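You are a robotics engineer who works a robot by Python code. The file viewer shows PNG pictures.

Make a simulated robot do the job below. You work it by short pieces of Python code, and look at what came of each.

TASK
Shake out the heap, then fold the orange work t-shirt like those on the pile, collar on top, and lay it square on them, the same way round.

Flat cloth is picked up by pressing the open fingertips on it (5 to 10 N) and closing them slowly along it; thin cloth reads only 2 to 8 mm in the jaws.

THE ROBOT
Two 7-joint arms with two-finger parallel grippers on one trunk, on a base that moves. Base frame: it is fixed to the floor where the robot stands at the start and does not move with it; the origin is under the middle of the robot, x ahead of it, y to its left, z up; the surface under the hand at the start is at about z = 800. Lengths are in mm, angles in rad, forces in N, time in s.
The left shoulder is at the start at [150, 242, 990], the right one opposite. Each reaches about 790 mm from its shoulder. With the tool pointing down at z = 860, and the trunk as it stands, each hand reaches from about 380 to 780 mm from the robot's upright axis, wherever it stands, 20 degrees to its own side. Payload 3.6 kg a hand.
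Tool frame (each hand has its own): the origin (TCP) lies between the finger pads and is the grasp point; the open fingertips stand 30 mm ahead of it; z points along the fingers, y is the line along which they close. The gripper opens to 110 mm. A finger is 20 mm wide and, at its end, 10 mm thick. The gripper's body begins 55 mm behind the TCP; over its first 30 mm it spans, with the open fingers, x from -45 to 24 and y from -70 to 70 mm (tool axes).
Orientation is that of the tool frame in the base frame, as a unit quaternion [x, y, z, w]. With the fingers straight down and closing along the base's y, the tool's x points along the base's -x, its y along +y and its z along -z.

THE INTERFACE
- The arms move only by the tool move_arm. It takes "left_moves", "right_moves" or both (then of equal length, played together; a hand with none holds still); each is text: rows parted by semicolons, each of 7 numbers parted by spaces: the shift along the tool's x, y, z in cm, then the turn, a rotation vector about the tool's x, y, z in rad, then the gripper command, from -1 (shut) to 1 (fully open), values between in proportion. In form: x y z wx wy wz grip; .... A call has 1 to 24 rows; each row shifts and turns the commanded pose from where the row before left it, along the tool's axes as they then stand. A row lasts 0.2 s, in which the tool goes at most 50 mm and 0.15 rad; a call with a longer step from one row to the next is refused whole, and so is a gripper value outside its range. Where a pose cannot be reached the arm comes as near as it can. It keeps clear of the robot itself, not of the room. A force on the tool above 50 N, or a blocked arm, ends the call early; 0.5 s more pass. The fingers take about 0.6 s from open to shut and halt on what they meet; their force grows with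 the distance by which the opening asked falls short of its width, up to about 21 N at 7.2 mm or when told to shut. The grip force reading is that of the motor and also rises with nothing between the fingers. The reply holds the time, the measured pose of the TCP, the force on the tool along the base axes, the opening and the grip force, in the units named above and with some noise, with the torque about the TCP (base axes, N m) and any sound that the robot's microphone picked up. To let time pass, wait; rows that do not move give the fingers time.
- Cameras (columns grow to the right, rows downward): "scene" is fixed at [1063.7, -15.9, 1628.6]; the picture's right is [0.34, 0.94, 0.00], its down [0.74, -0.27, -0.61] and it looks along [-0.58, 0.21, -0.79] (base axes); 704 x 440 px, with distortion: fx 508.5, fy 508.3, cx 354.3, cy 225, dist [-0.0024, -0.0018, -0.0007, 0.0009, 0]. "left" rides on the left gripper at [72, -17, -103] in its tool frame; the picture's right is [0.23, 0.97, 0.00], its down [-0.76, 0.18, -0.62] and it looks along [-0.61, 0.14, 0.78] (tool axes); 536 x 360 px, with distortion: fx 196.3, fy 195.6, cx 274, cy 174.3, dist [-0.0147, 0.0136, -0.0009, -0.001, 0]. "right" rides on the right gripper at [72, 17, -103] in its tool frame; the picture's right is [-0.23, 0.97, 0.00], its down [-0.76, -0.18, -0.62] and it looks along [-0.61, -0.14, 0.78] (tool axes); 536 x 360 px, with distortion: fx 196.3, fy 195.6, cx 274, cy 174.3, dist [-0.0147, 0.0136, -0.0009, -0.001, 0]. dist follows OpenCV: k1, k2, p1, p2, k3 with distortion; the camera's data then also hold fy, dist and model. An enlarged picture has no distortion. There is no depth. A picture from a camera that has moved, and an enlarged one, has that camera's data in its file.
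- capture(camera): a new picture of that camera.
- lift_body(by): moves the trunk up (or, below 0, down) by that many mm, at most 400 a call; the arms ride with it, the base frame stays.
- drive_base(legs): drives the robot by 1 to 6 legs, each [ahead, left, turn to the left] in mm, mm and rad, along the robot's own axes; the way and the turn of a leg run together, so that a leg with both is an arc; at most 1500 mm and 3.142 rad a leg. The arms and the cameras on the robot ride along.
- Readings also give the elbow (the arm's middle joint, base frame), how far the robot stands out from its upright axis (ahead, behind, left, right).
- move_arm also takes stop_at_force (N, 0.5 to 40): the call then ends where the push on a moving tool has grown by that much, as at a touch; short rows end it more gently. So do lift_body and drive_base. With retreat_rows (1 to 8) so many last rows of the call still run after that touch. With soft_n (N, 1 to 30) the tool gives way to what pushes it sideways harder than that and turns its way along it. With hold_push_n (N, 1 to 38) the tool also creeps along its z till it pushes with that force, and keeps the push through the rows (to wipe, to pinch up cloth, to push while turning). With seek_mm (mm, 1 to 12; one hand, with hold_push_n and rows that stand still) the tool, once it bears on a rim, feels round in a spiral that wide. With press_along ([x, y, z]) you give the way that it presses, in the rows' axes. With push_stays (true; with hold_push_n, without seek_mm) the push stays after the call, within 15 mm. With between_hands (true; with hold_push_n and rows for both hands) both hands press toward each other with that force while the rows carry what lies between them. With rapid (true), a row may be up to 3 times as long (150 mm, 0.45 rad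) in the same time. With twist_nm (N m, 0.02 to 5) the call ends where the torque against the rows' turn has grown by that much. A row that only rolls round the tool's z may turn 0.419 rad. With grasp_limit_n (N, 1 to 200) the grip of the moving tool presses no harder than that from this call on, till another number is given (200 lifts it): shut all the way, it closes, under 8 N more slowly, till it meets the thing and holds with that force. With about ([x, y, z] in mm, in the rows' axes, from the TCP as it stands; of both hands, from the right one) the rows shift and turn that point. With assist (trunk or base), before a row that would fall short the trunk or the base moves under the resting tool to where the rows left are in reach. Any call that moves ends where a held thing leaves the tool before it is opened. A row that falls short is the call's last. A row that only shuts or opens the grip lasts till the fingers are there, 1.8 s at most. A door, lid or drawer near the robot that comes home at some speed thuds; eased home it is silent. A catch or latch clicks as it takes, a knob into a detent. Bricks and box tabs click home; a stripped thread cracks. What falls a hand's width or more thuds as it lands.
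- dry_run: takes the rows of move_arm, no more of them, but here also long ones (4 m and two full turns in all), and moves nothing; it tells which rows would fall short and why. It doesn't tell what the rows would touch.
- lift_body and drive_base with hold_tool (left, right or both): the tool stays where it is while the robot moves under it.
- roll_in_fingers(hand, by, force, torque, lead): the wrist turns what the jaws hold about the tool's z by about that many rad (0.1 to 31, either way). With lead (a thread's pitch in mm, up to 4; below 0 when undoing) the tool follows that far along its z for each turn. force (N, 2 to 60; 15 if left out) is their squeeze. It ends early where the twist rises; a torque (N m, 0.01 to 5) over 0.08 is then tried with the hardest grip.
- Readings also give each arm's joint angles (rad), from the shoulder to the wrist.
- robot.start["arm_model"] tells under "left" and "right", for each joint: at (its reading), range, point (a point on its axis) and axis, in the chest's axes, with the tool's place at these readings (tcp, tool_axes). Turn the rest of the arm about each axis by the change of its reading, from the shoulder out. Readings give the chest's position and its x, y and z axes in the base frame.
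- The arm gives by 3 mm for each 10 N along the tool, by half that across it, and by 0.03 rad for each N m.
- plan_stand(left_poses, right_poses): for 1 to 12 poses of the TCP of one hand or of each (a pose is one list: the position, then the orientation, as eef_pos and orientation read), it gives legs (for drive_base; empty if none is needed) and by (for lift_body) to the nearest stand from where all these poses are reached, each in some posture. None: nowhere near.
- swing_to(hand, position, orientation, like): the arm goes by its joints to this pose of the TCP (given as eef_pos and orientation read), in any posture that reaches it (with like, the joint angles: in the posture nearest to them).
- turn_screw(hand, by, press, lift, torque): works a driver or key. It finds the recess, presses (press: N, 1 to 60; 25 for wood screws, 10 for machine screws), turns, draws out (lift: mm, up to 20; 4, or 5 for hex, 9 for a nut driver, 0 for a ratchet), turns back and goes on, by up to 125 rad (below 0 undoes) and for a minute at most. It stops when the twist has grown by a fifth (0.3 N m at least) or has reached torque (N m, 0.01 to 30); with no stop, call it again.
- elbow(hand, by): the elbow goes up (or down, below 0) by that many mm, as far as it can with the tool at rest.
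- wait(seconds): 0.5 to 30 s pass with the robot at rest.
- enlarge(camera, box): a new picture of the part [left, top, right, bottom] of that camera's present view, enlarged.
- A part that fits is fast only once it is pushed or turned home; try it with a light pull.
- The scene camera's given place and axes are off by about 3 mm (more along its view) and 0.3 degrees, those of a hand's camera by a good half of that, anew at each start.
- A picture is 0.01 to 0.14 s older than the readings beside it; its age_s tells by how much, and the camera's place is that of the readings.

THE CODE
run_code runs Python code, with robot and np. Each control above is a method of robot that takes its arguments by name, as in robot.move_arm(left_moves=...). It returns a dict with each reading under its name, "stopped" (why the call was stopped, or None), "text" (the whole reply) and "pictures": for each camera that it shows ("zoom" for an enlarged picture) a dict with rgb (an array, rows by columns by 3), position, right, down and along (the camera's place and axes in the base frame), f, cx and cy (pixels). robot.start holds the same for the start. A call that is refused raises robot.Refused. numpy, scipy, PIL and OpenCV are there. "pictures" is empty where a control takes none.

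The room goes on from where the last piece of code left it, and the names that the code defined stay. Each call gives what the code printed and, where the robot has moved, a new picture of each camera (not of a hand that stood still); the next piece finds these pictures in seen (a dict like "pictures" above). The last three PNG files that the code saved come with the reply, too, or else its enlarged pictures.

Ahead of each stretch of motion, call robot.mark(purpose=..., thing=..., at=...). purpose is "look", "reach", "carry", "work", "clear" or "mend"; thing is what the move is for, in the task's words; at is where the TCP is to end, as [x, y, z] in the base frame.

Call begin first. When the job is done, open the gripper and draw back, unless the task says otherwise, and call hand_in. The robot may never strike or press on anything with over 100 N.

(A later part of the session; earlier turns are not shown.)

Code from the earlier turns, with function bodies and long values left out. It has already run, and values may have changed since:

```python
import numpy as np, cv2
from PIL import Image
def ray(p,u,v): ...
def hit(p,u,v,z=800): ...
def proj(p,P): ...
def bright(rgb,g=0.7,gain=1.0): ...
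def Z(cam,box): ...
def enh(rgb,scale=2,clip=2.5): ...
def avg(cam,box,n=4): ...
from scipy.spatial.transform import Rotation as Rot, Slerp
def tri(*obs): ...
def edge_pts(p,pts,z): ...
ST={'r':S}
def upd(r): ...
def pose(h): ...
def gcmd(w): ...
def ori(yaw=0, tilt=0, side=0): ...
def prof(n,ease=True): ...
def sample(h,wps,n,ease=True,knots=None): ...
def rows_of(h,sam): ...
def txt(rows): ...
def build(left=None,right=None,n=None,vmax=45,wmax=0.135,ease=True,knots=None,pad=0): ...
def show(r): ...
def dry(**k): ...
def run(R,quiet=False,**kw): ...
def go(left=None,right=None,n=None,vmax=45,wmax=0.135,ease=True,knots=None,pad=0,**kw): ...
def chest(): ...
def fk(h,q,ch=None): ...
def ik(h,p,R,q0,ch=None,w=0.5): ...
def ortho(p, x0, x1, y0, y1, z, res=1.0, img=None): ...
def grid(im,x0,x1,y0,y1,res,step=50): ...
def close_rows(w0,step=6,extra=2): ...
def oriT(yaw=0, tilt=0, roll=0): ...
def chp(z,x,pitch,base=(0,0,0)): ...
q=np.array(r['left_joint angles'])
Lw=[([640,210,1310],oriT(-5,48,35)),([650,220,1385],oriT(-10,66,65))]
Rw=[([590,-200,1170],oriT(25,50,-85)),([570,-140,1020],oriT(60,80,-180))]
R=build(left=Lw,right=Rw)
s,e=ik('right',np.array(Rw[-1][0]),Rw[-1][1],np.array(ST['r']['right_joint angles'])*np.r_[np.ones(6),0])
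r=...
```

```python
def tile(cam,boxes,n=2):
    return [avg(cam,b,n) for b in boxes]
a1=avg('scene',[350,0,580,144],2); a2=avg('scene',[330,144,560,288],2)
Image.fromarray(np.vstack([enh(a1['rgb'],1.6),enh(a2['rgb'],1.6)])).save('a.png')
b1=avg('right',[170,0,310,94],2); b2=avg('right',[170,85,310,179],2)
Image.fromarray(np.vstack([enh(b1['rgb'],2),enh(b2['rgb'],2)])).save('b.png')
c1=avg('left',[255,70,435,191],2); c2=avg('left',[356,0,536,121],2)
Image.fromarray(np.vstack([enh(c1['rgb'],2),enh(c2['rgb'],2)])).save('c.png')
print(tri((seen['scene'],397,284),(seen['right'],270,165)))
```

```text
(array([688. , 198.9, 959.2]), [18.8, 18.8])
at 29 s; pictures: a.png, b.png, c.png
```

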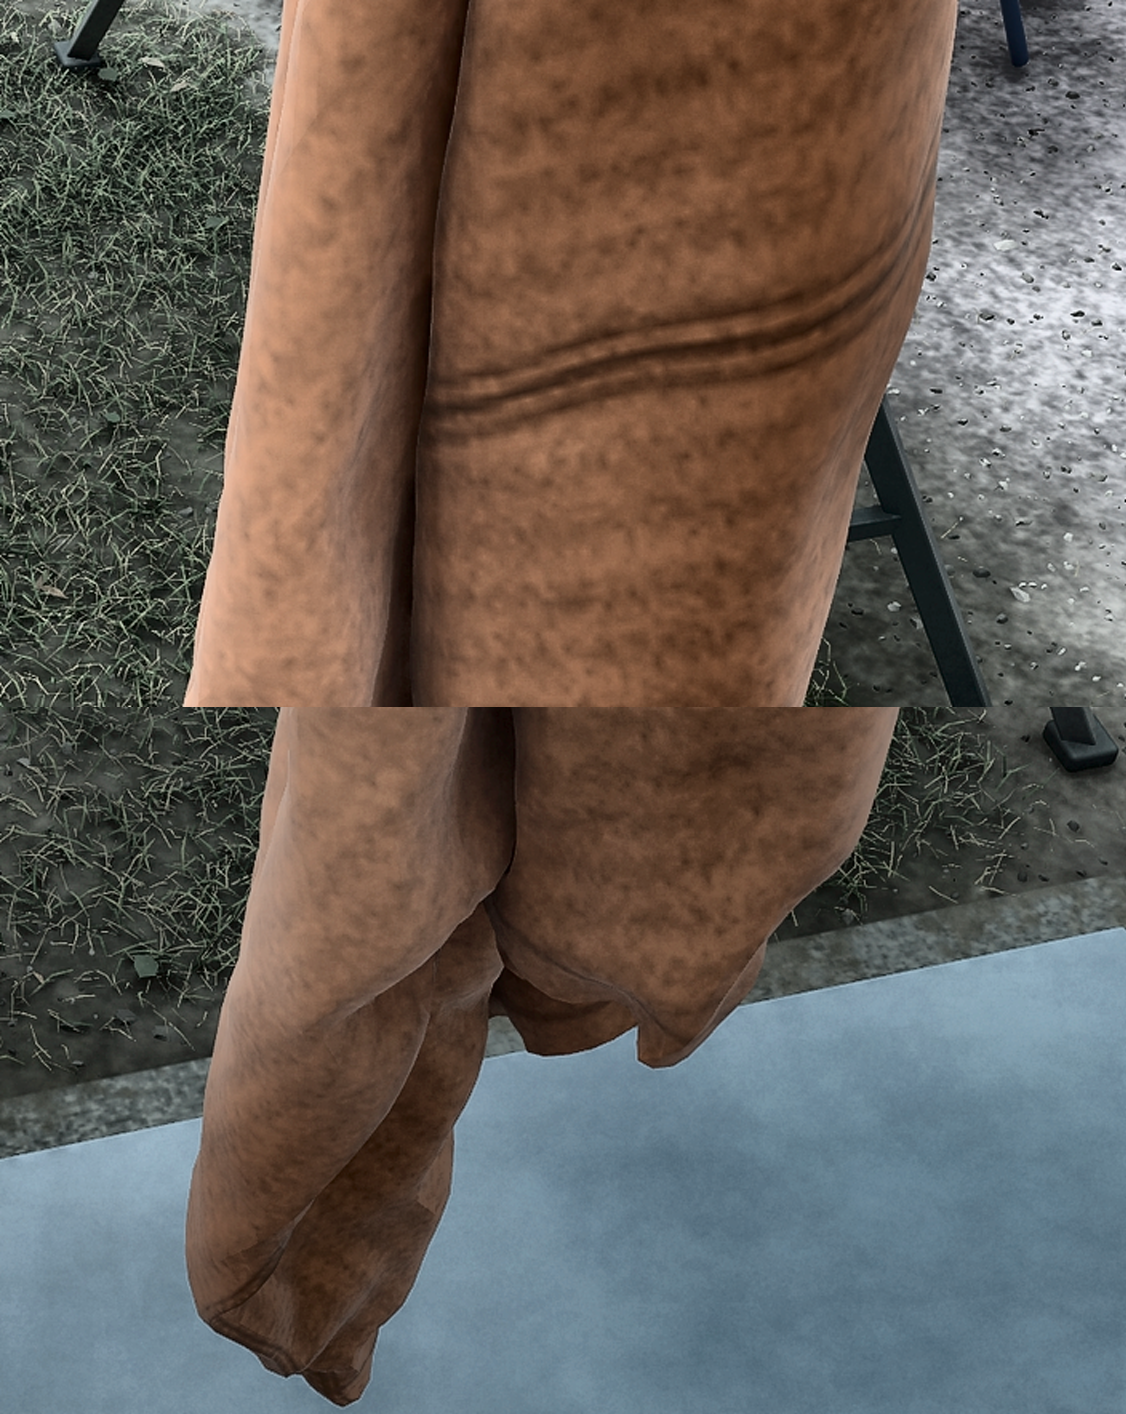

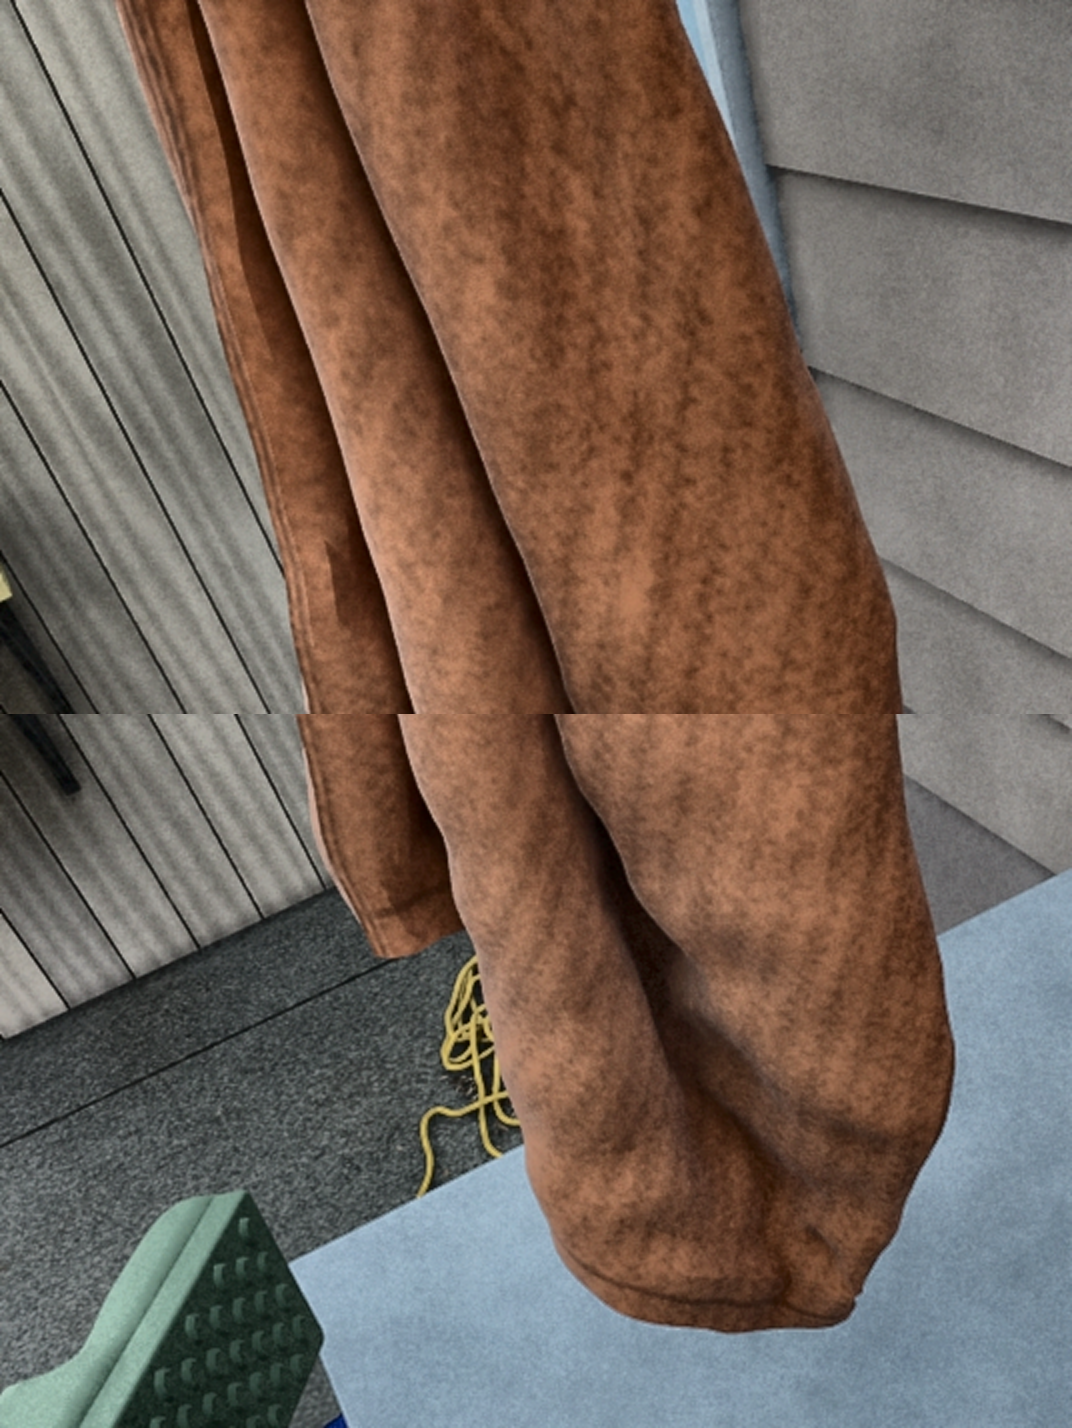

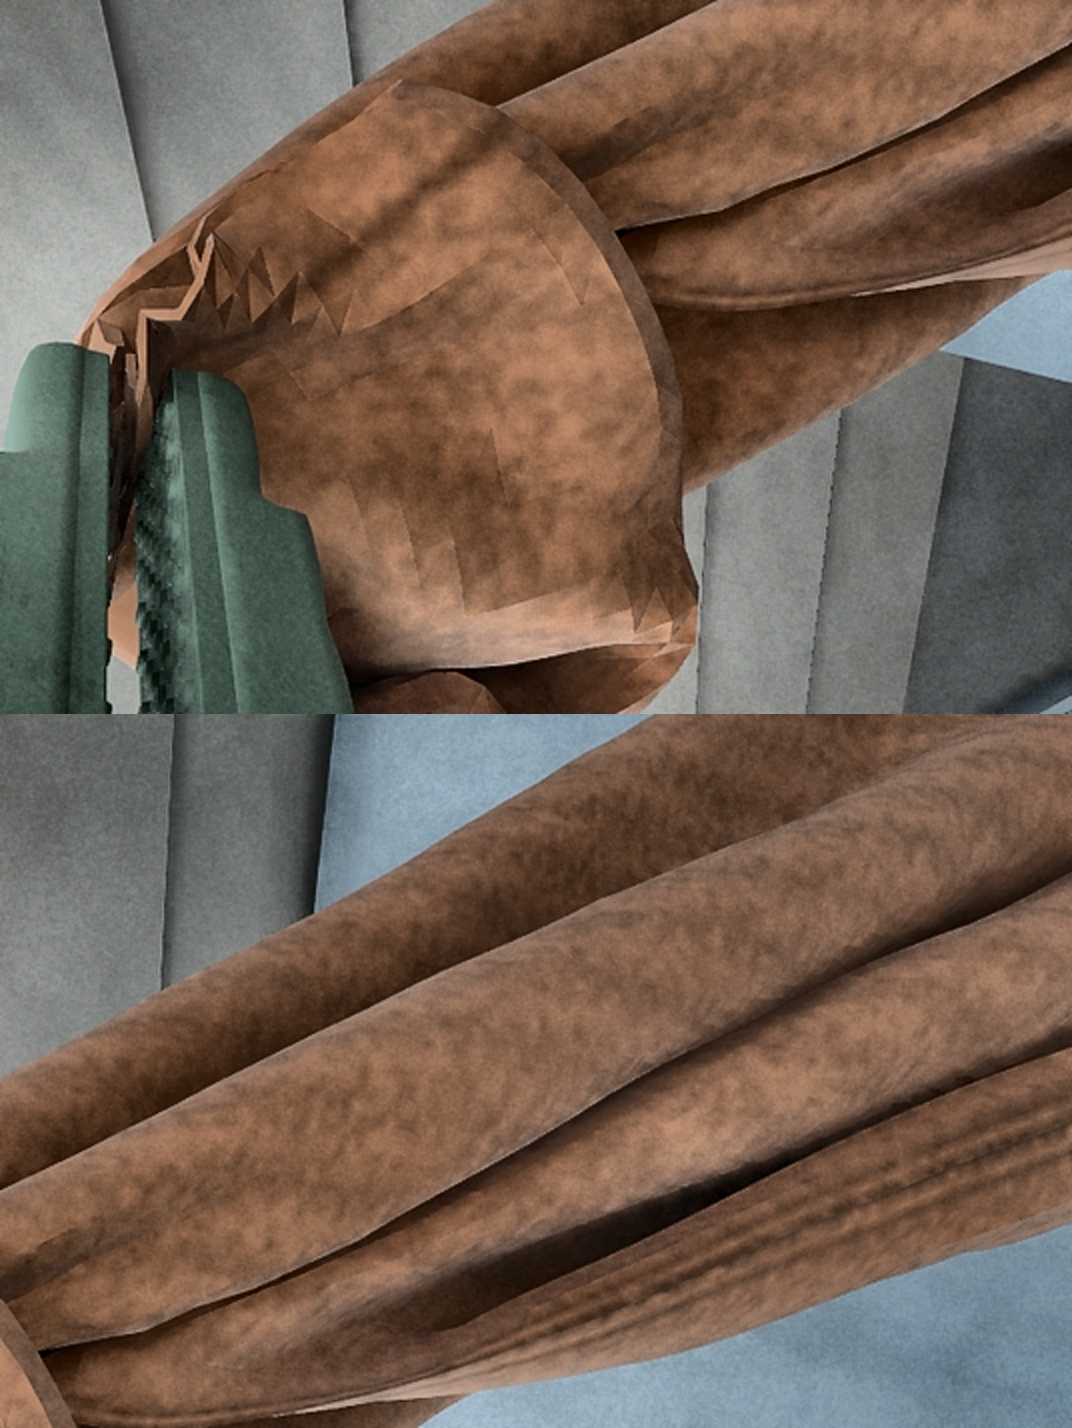

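```python
p0,_=pose('left'); pe=np.array([610,190,1660.])
N=13; sam=[]
off=[(-45,0,-75),(-45,0,-75),(25,0,30),(25,0,30),(-45,0,-75),(-45,0,-75),(25,0,30),(25,0,30),(-45,0,-75),(-45,0,-75),(10,0,15),(10,0,15),(0,0,0)]
for i in range(N):
    f=(i+1)/N
    sam.append((p0+(pe-p0)*f+np.array(off[i]),oriT(-10,66-6*f,65+130*f),-1))
R={'left':rows_of('left',sam)}
print(np.linalg.norm(R['left'][:,:3],axis=1).round(1))
r=robot.dry_run(left_moves=txt(R['left'])); print(r['text'])
if 'every row' in r['text']:
    robot.mark(purpose='work',thing='shake out the heap (orange t-shirt)',at=list(pe))
    r=run(R,rapid=True)
    r=upd(robot.wait(seconds=2)); show(r)
```

```text
[ 9.1  0.4 12.3  0.4 13.   0.4 12.3  0.4 13.   0.4 10.2  0.4  2.2]
every row is in reach
t=33.5 stopped=None
 left p=[ 608.6  190.  1661. ] z=[ 0.86 -0.15 -0.49] y=[-0.04 -0.97  0.22] F=[ 0.3  0.2 -1. ] w=5.7 gf=12.6 q=[ 2.06  0.54 -1.3   1.25 -2.35  1.54  0.38]
 right p=[ 569.5 -138.4 1321.6] z=[ 0.49  0.85 -0.17] y=[ 0.87 -0.5  -0.  ] F=[ 0.3  0.4 -0.4] w=110.0 gf=0.0 q=[ 1.02  0.82 -1.03  1.58 -1.11  0.56 -1.14]
 base [-0.5, 2.7, 0.001] chest [5.4, 0.1, 1448.0] trunk [-562.0, 201.0] 
 left joints allow a turn about the tool's z of: [3.491, -2.793]
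t=35.6 stopped=None
 left p=[ 608.6  190.  1661.1] z=[ 0.85 -0.15 -0.5 ] y=[-0.04 -0.97  0.22] F=[-0.2  0.3 -1.1] w=5.7 gf=13.1 q=[ 2.07  0.53 -1.3   1.24 -2.34  1.54  0.38]
 right p=[ 569.4 -138.4 1321.7] z=[ 0.49  0.85 -0.17] y=[ 0.87 -0.5  -0.  ] F=[ 0.3  0.8 -0.2] w=110.0 gf=0.0 q=[ 1.02  0.82 -1.03  1.58 -1.11  0.56 -1.14]
 base [-0.5, 2.6, 0.001] chest [5.2, 0.2, 1448.1] trunk [-562.0, 201.0]
at 36 s; pictures: scene, left
```

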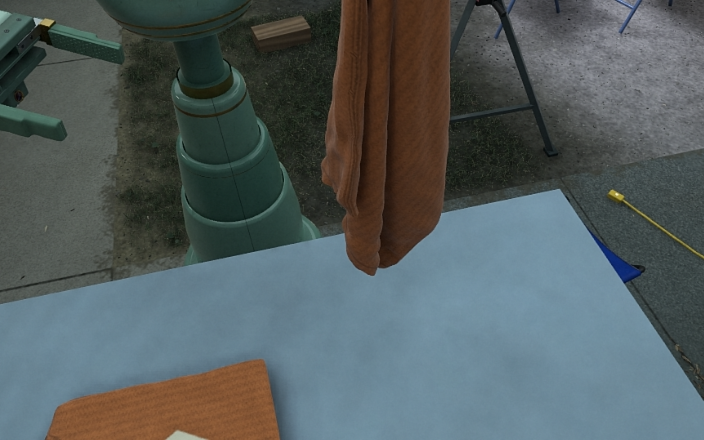

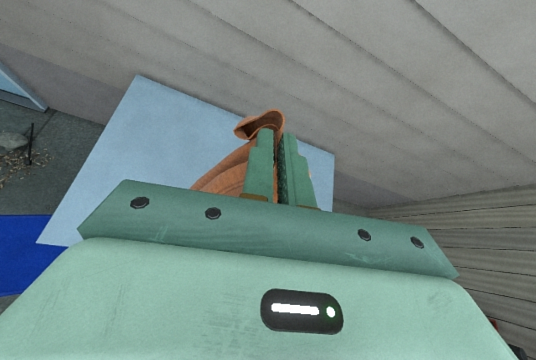

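```python
rr=robot.capture(camera='right')['pictures']['right']
a1=avg('scene',[280,0,510,144],2); a2=avg('scene',[280,140,510,284],2)
Image.fromarray(np.vstack([enh(a1['rgb'],1.6),enh(a2['rgb'],1.6)])).save('a.png')
b1=avg('right',[130,0,310,121],2); b2=avg('right',[130,90,310,211],2)
Image.fromarray(np.vstack([enh(b1['rgb'],2),enh(b2['rgb'],2)])).save('b.png')
c1=avg('left',[175,95,335,203],2)
Image.fromarray(enh(c1['rgb'],2)).save('c.png')
```

```text
at 38 s; pictures: a.png, b.png, c.png
```

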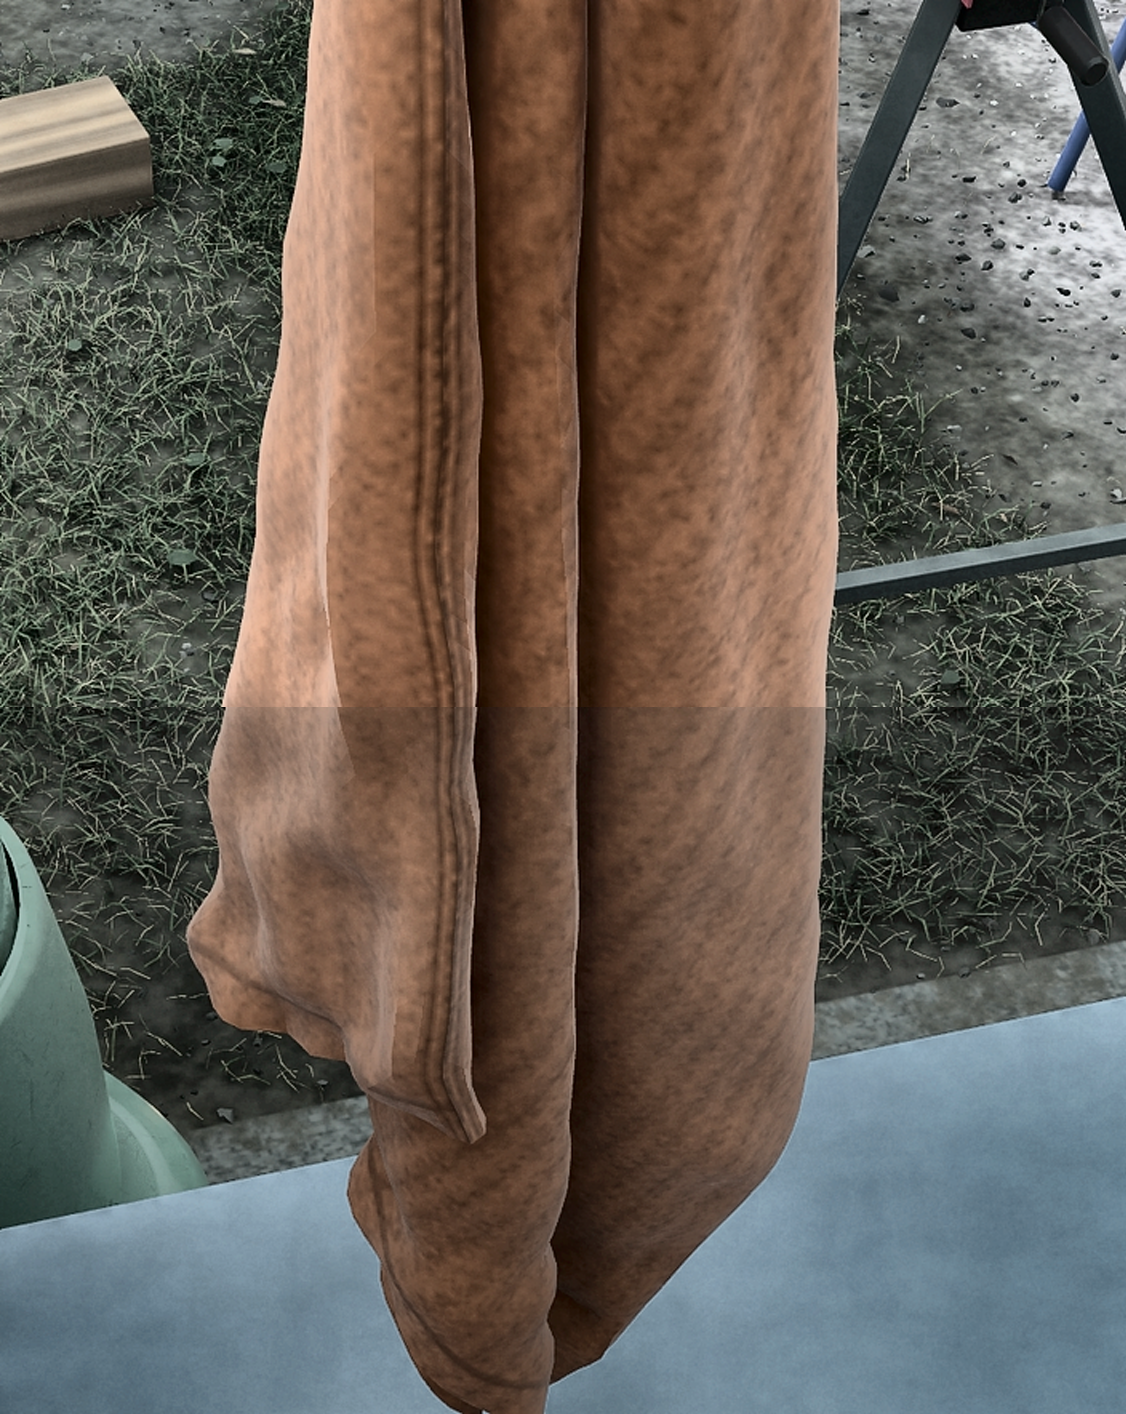

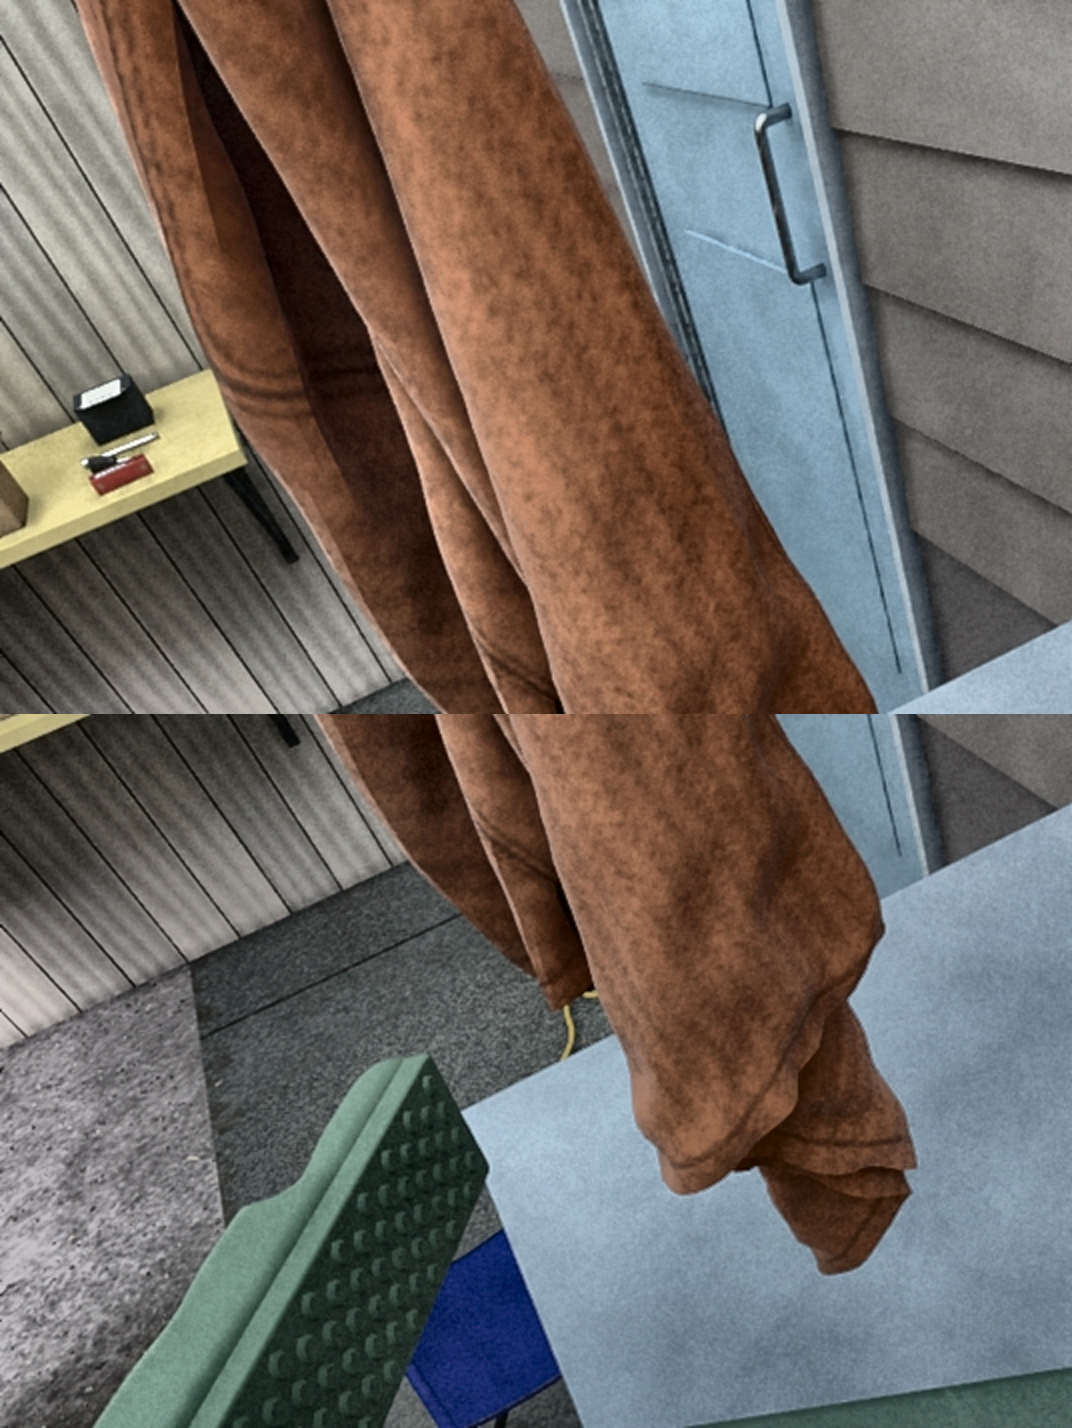

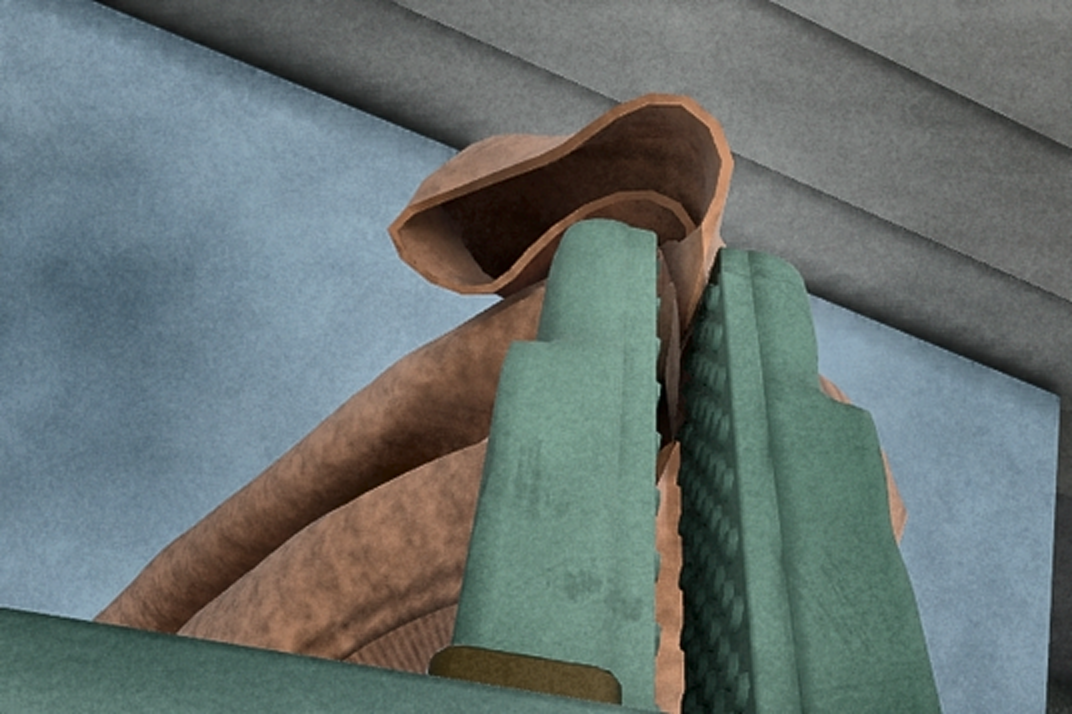

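```python
print(hit(b1,225/2,385/2,1230),hit(b1,225/2,385/2,1250),b1['position'])
Lw=[([630,170,1650],oriT(-12,58,242))]
r=robot.dry_run(left_moves=txt(build(left=Lw)['left'])); print(r['text'])
if 'every row' in r['text']:
    robot.mark(purpose='work',thing='turn the hanging t-shirt to bring its second shoulder to the right hand',at=Lw[0][0])
    r=go(left=Lw,pad=4)
a1=avg('scene',[250,0,480,144],2); a2=avg('scene',[250,140,480,284],2)
Image.fromarray(np.vstack([enh(a1['rgb'],1.6),enh(a2['rgb'],1.6)])).save('a.png')
b1=avg('right',[140,0,320,121],2); b2=avg('right',[140,90,320,211],2)
Image.fromarray(np.vstack([enh(b1['rgb'],2),enh(b2['rgb'],2)])).save('b.png')
```

```text
[ 580.172  685.611 1230.   ] [ 575.614  584.489 1250.   ] [ 539.1 -225.5 1410.2]
every row is in reach
t=40.8 stopped=None
 left p=[ 630.4  169.9 1649.9] z=[ 0.83 -0.17 -0.53] y=[ 0.36 -0.56  0.75] F=[-0.1  0.4 -1.1] w=5.7 gf=13.1 q=[ 1.98  0.42 -1.18  1.11 -2.44  1.59  1.09]
 right p=[ 569.5 -138.3 1321.6] z=[ 0.49  0.85 -0.17] y=[ 0.87 -0.5  -0.  ] F=[ 0.3  0.8 -0.3] w=110.0 gf=0.0 q=[ 1.02  0.82 -1.03  1.58 -1.11  0.56 -1.14]
 base [-0.5, 2.6, 0.001] chest [5.3, 0.2, 1448.1] trunk [-562.0, 201.0] 
 left joints allow a turn about the tool's z of: [4.189, -2.094]
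at 43 s; pictures: scene, left, a.png, b.png
```

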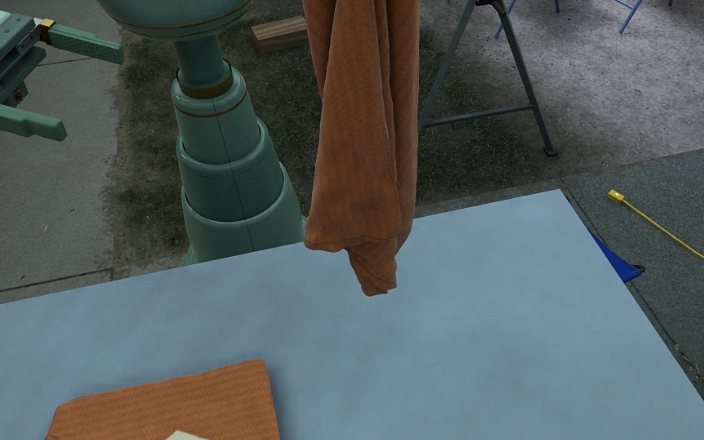

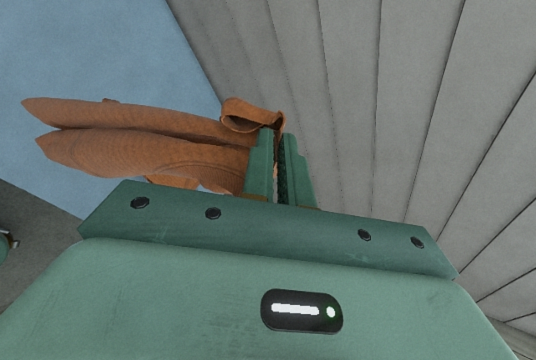

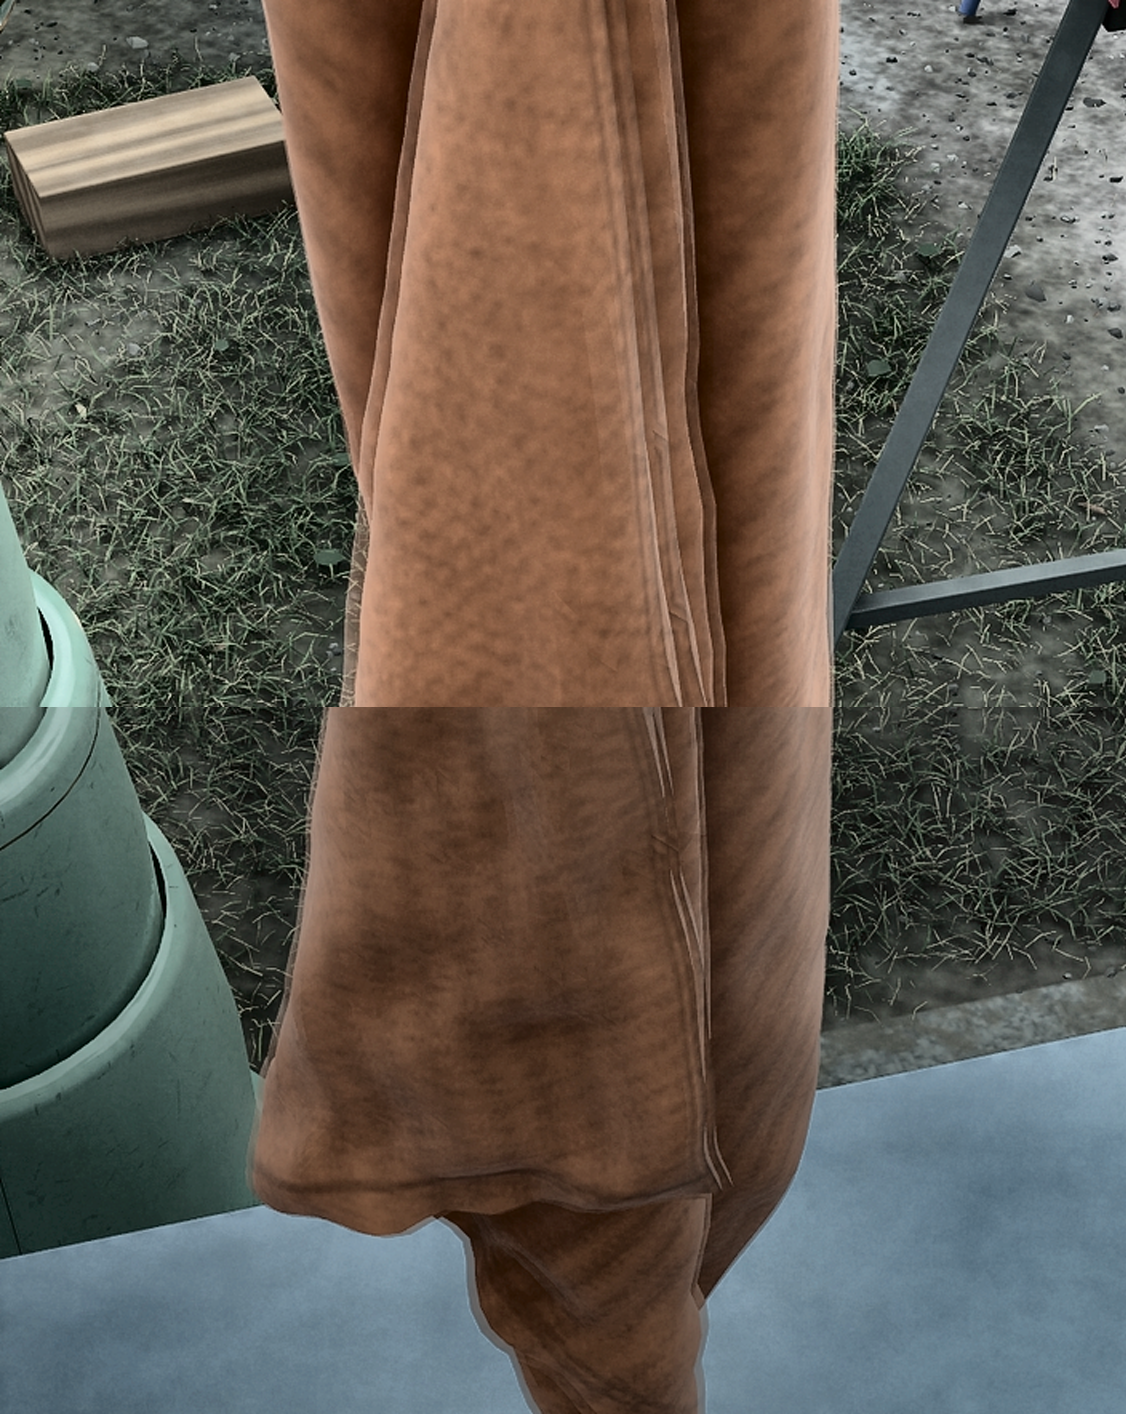

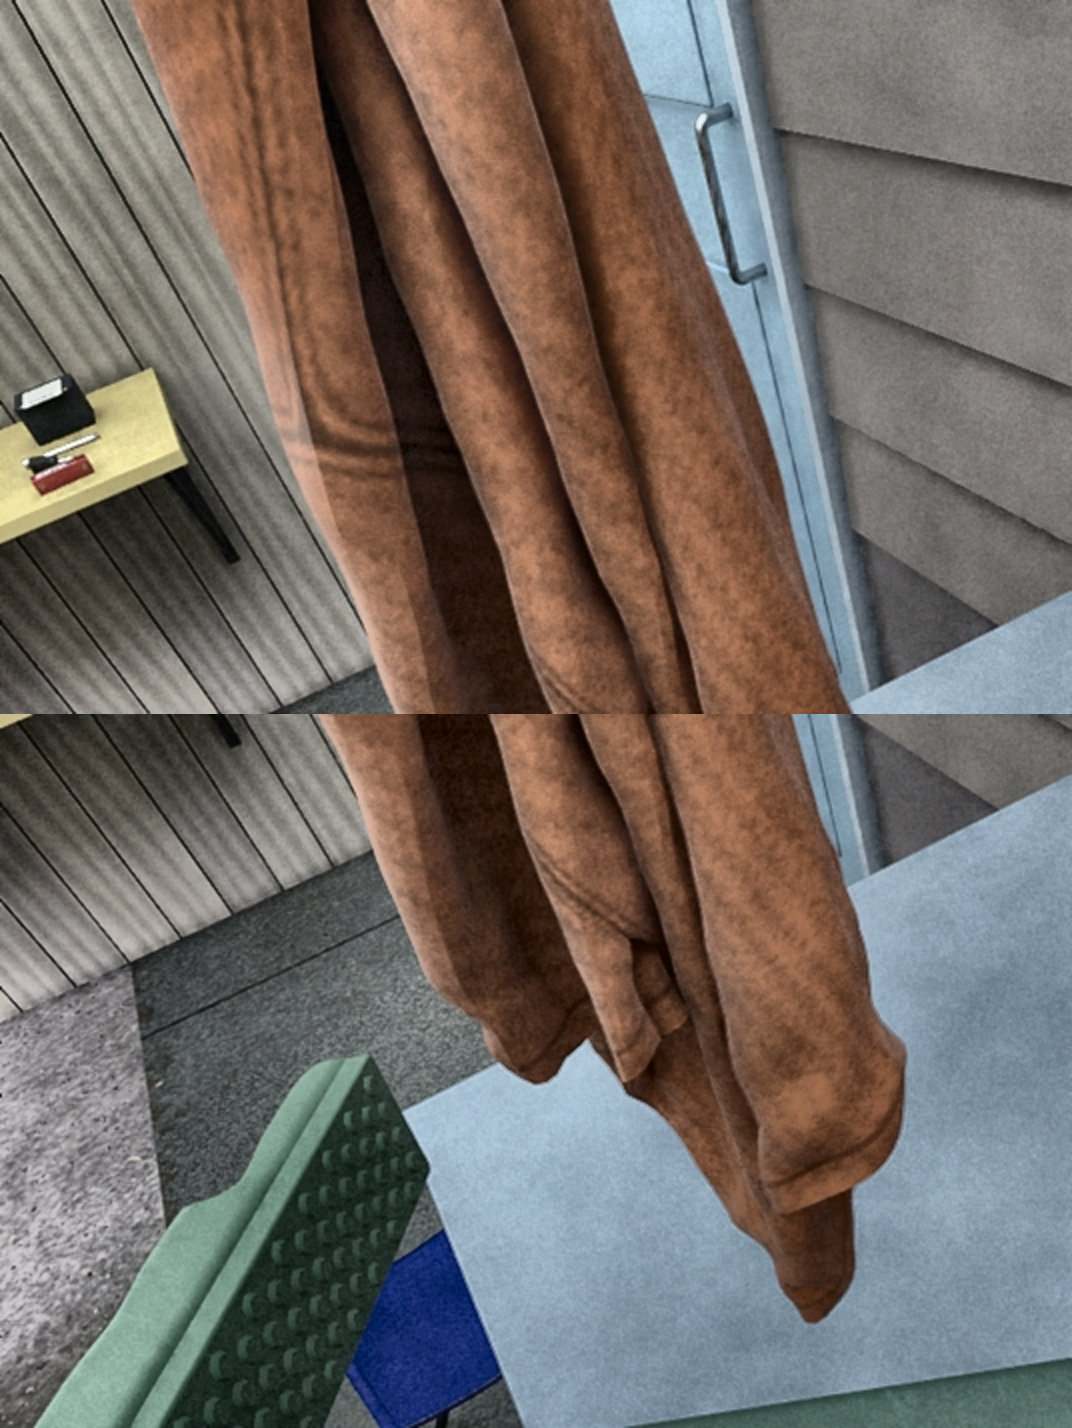

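```python
b1=avg('right',[140,0,320,121],1)
Rw=[([500,10,1300],oriT(48,86,-180),gcmd(70))]
r=robot.dry_run(right_moves=txt(build(right=Rw)['right'])); print(r['text'])
b1b=avg('right',[140,0,320,121],1); print(np.abs(b1['rgb'].astype(int)-b1b['rgb']).mean())
if 'every row' in r['text']:
    robot.mark(purpose='reach',thing='second shoulder of the orange t-shirt',at=Rw[0][0])
    r=go(right=Rw)
b3=avg('right',[170,0,370,134],1)
Image.fromarray(np.vstack([enh(b1b['rgb'],2),enh(b3['rgb'],2)])).save('b.png')
```

```text
every row is in reach
4.968729531613641
t=45.7 stopped=None
 left p=[ 630.5  169.5 1649.4] z=[ 0.83 -0.17 -0.53] y=[ 0.36 -0.55  0.75] F=[ 0.   0.1 -1.2] w=5.7 gf=12.6 q=[ 1.98  0.42 -1.18  1.1  -2.43  1.59  1.09]
 right p=[ 499.2    8.7 1298.9] z=[ 0.67  0.74 -0.07] y=[ 0.74 -0.67  0.  ] F=[ 0.3  0.8 -0.3] w=70.0 gf=0.0 q=[ 1.56  0.57 -2.    1.94 -0.44 -0.75 -0.79]
 base [-0.5, 2.6, 0.001] chest [5.3, -0.7, 1448.1] trunk [-562.0, 201.0] 
 right joints allow a turn about the tool's z of: [6.109, -2.793]
at 46 s; pictures: scene, right, b.png
```

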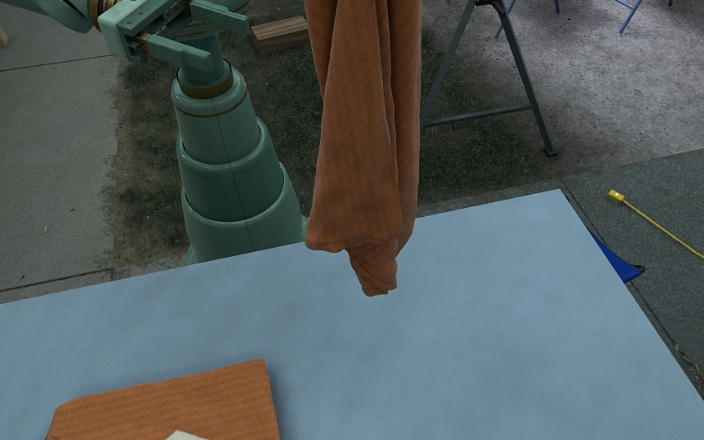

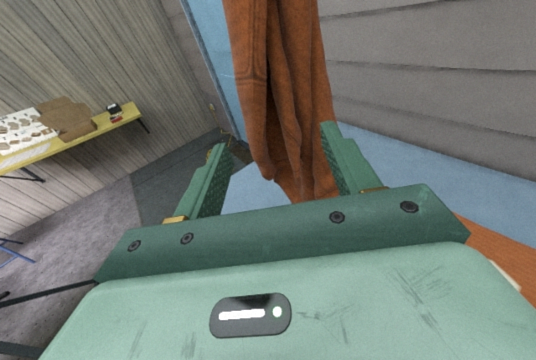

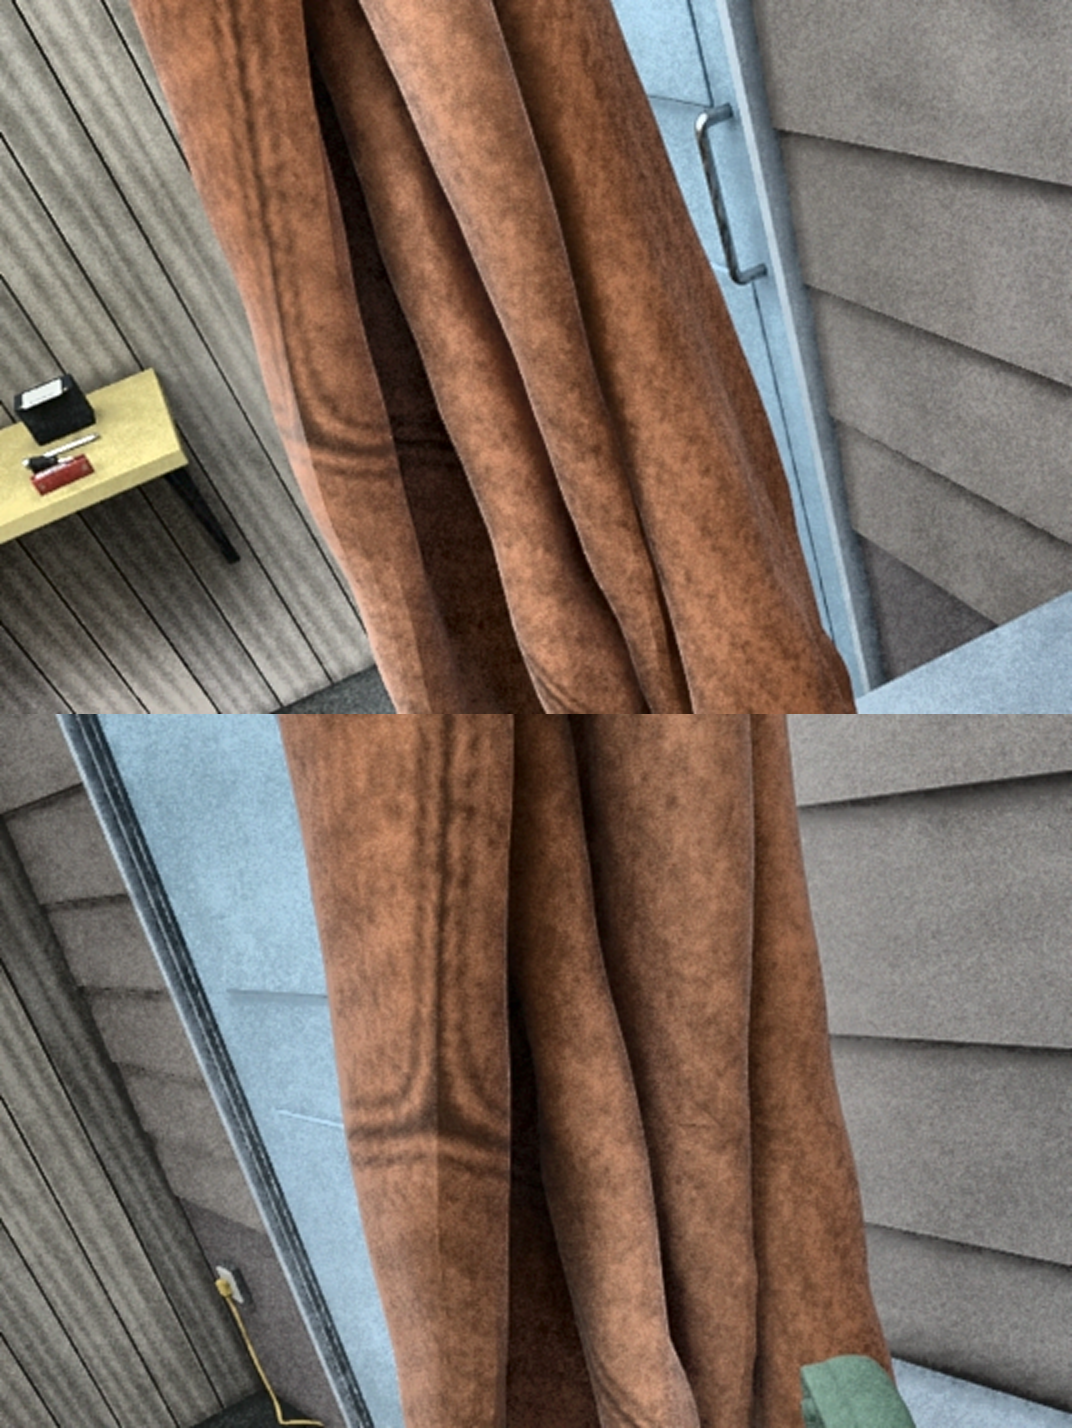

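```python
T,e=tri((b1b,302/2,440/2),(b3,437/2,(1122-714)/2)); print(T,e)
print('right edge',tri((b1b,392/2,452/2),(b3,510/2,(1143-714)/2)))
print('left edge',tri((b1b,285/2,440/2),(b3,348/2,(1137-714)/2)))
print('seam up',tri((b1b,243/2,100/2),(b3,448/2,(760-714)/2)))
for n,(u,v) in dict(l=(348,1137),r=(510,1143),nextpleat=(545,1150)).items():
    rr=ray(b3,u/2,(v-714)/2); t=(T-b3['position'])@b3['along']; print(n,(b3['position']+rr*t).round())
print(b3['position'])
lz=avg('left',[0,70,300,271],1); Image.fromarray(enh(lz['rgb'],2.5)).save('a.png'); print(proj(lz,T)*2.5)
```

```text
[ 577.8  124.9 1317.7] [0.5, 0.5]
right edge (array([ 598.8,  129.8, 1304.8]), [0.3, 0.3])
left edge (array([ 577.8,  163.7, 1310.6]), [0.8, 0.8])
seam up (array([ 602.8,  126.6, 1377.9]), [5.7, 5.7])
l [ 562.  136. 1319.]
r [ 586.  113. 1311.]
nextpleat [ 590.  107. 1308.]
[ 445.8  -75.6 1378.1]
[448.013 484.297]
at 47 s; pictures: a.png
```

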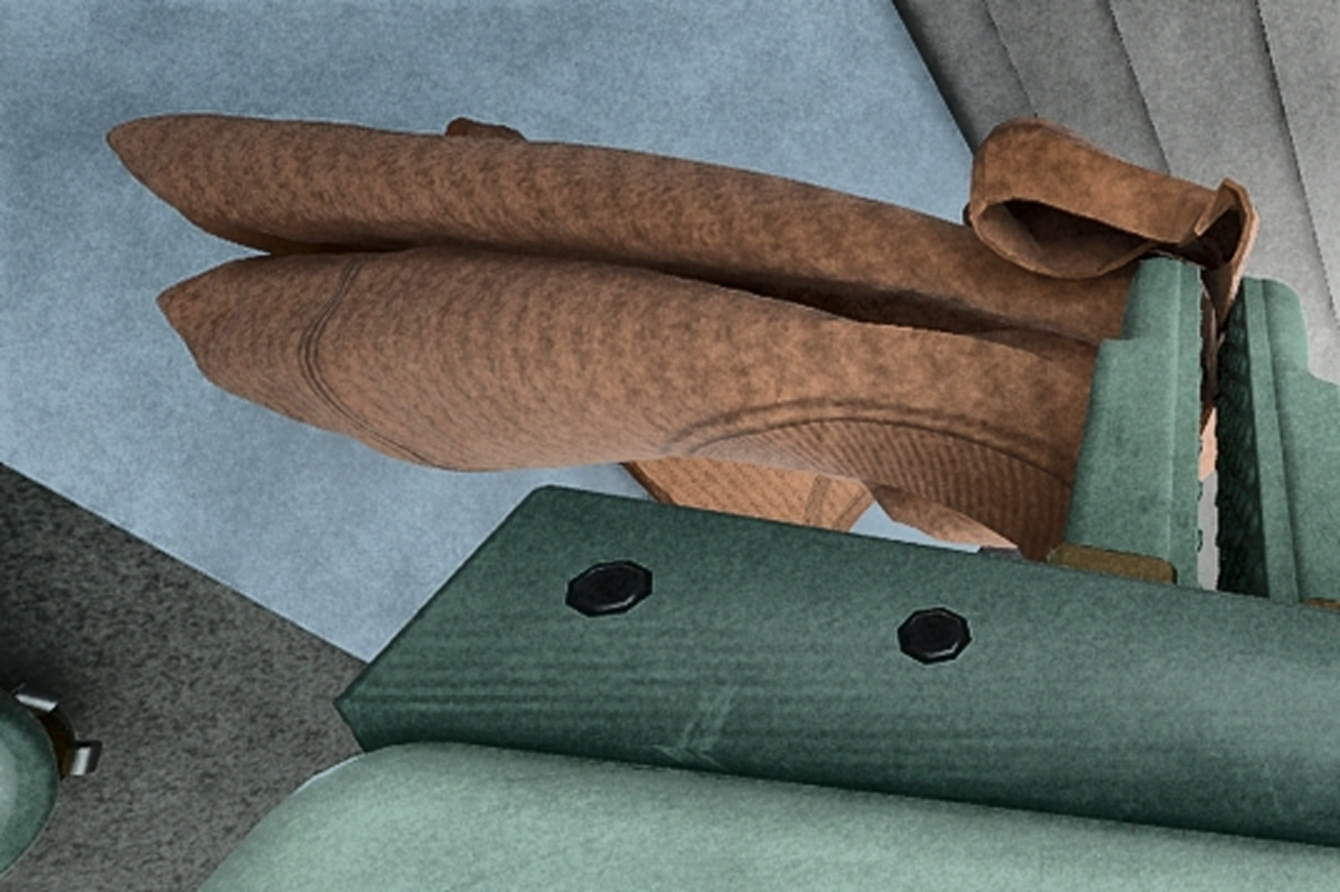

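```python
az=np.radians(53); dv=np.array([np.cos(az),np.sin(az),0])
G=np.array([576,126,1323.])+dv*6
Rw=[(G-dv*70+[0,0,-2],oriT(52,86,-180),gcmd(58)),(G,oriT(53,86,-180),gcmd(58))]
r=robot.dry_run(right_moves=txt(build(right=Rw,vmax=25)['right'])); print(r['text'])
if 'every row' in r['text']:
    robot.mark(purpose='reach',thing='second shoulder of the orange t-shirt',at=list(G))
    r=go(right=Rw,vmax=25)
b3=avg('right',[170,50,390,198],1)
Image.fromarray(enh(b3['rgb'],2)).save('b.png')
```

```text
every row is in reach
t=48.9 stopped=None
 left p=[ 630.7  170.7 1649.2] z=[ 0.83 -0.17 -0.53] y=[ 0.37 -0.55  0.75] F=[ 0.1  0.2 -1.4] w=5.7 gf=12.6 q=[ 1.96  0.42 -1.15  1.12 -2.46  1.6   1.08]
 right p=[ 580.1  132.2 1323.6] z=[ 0.6   0.8  -0.07] y=[ 0.8 -0.6 -0. ] F=[ 0.2  0.6 -0.2] w=57.3 gf=0.0 q=[ 1.53  0.16 -1.88  1.34 -0.6  -0.42 -0.68]
 base [-0.5, 2.6, 0.001] chest [5.3, 0.4, 1451.6] trunk [-562.0, 201.0] 
 right joints allow a turn about the tool's z of: [5.585, -3.142]
at 49 s; pictures: scene, right, b.png
```

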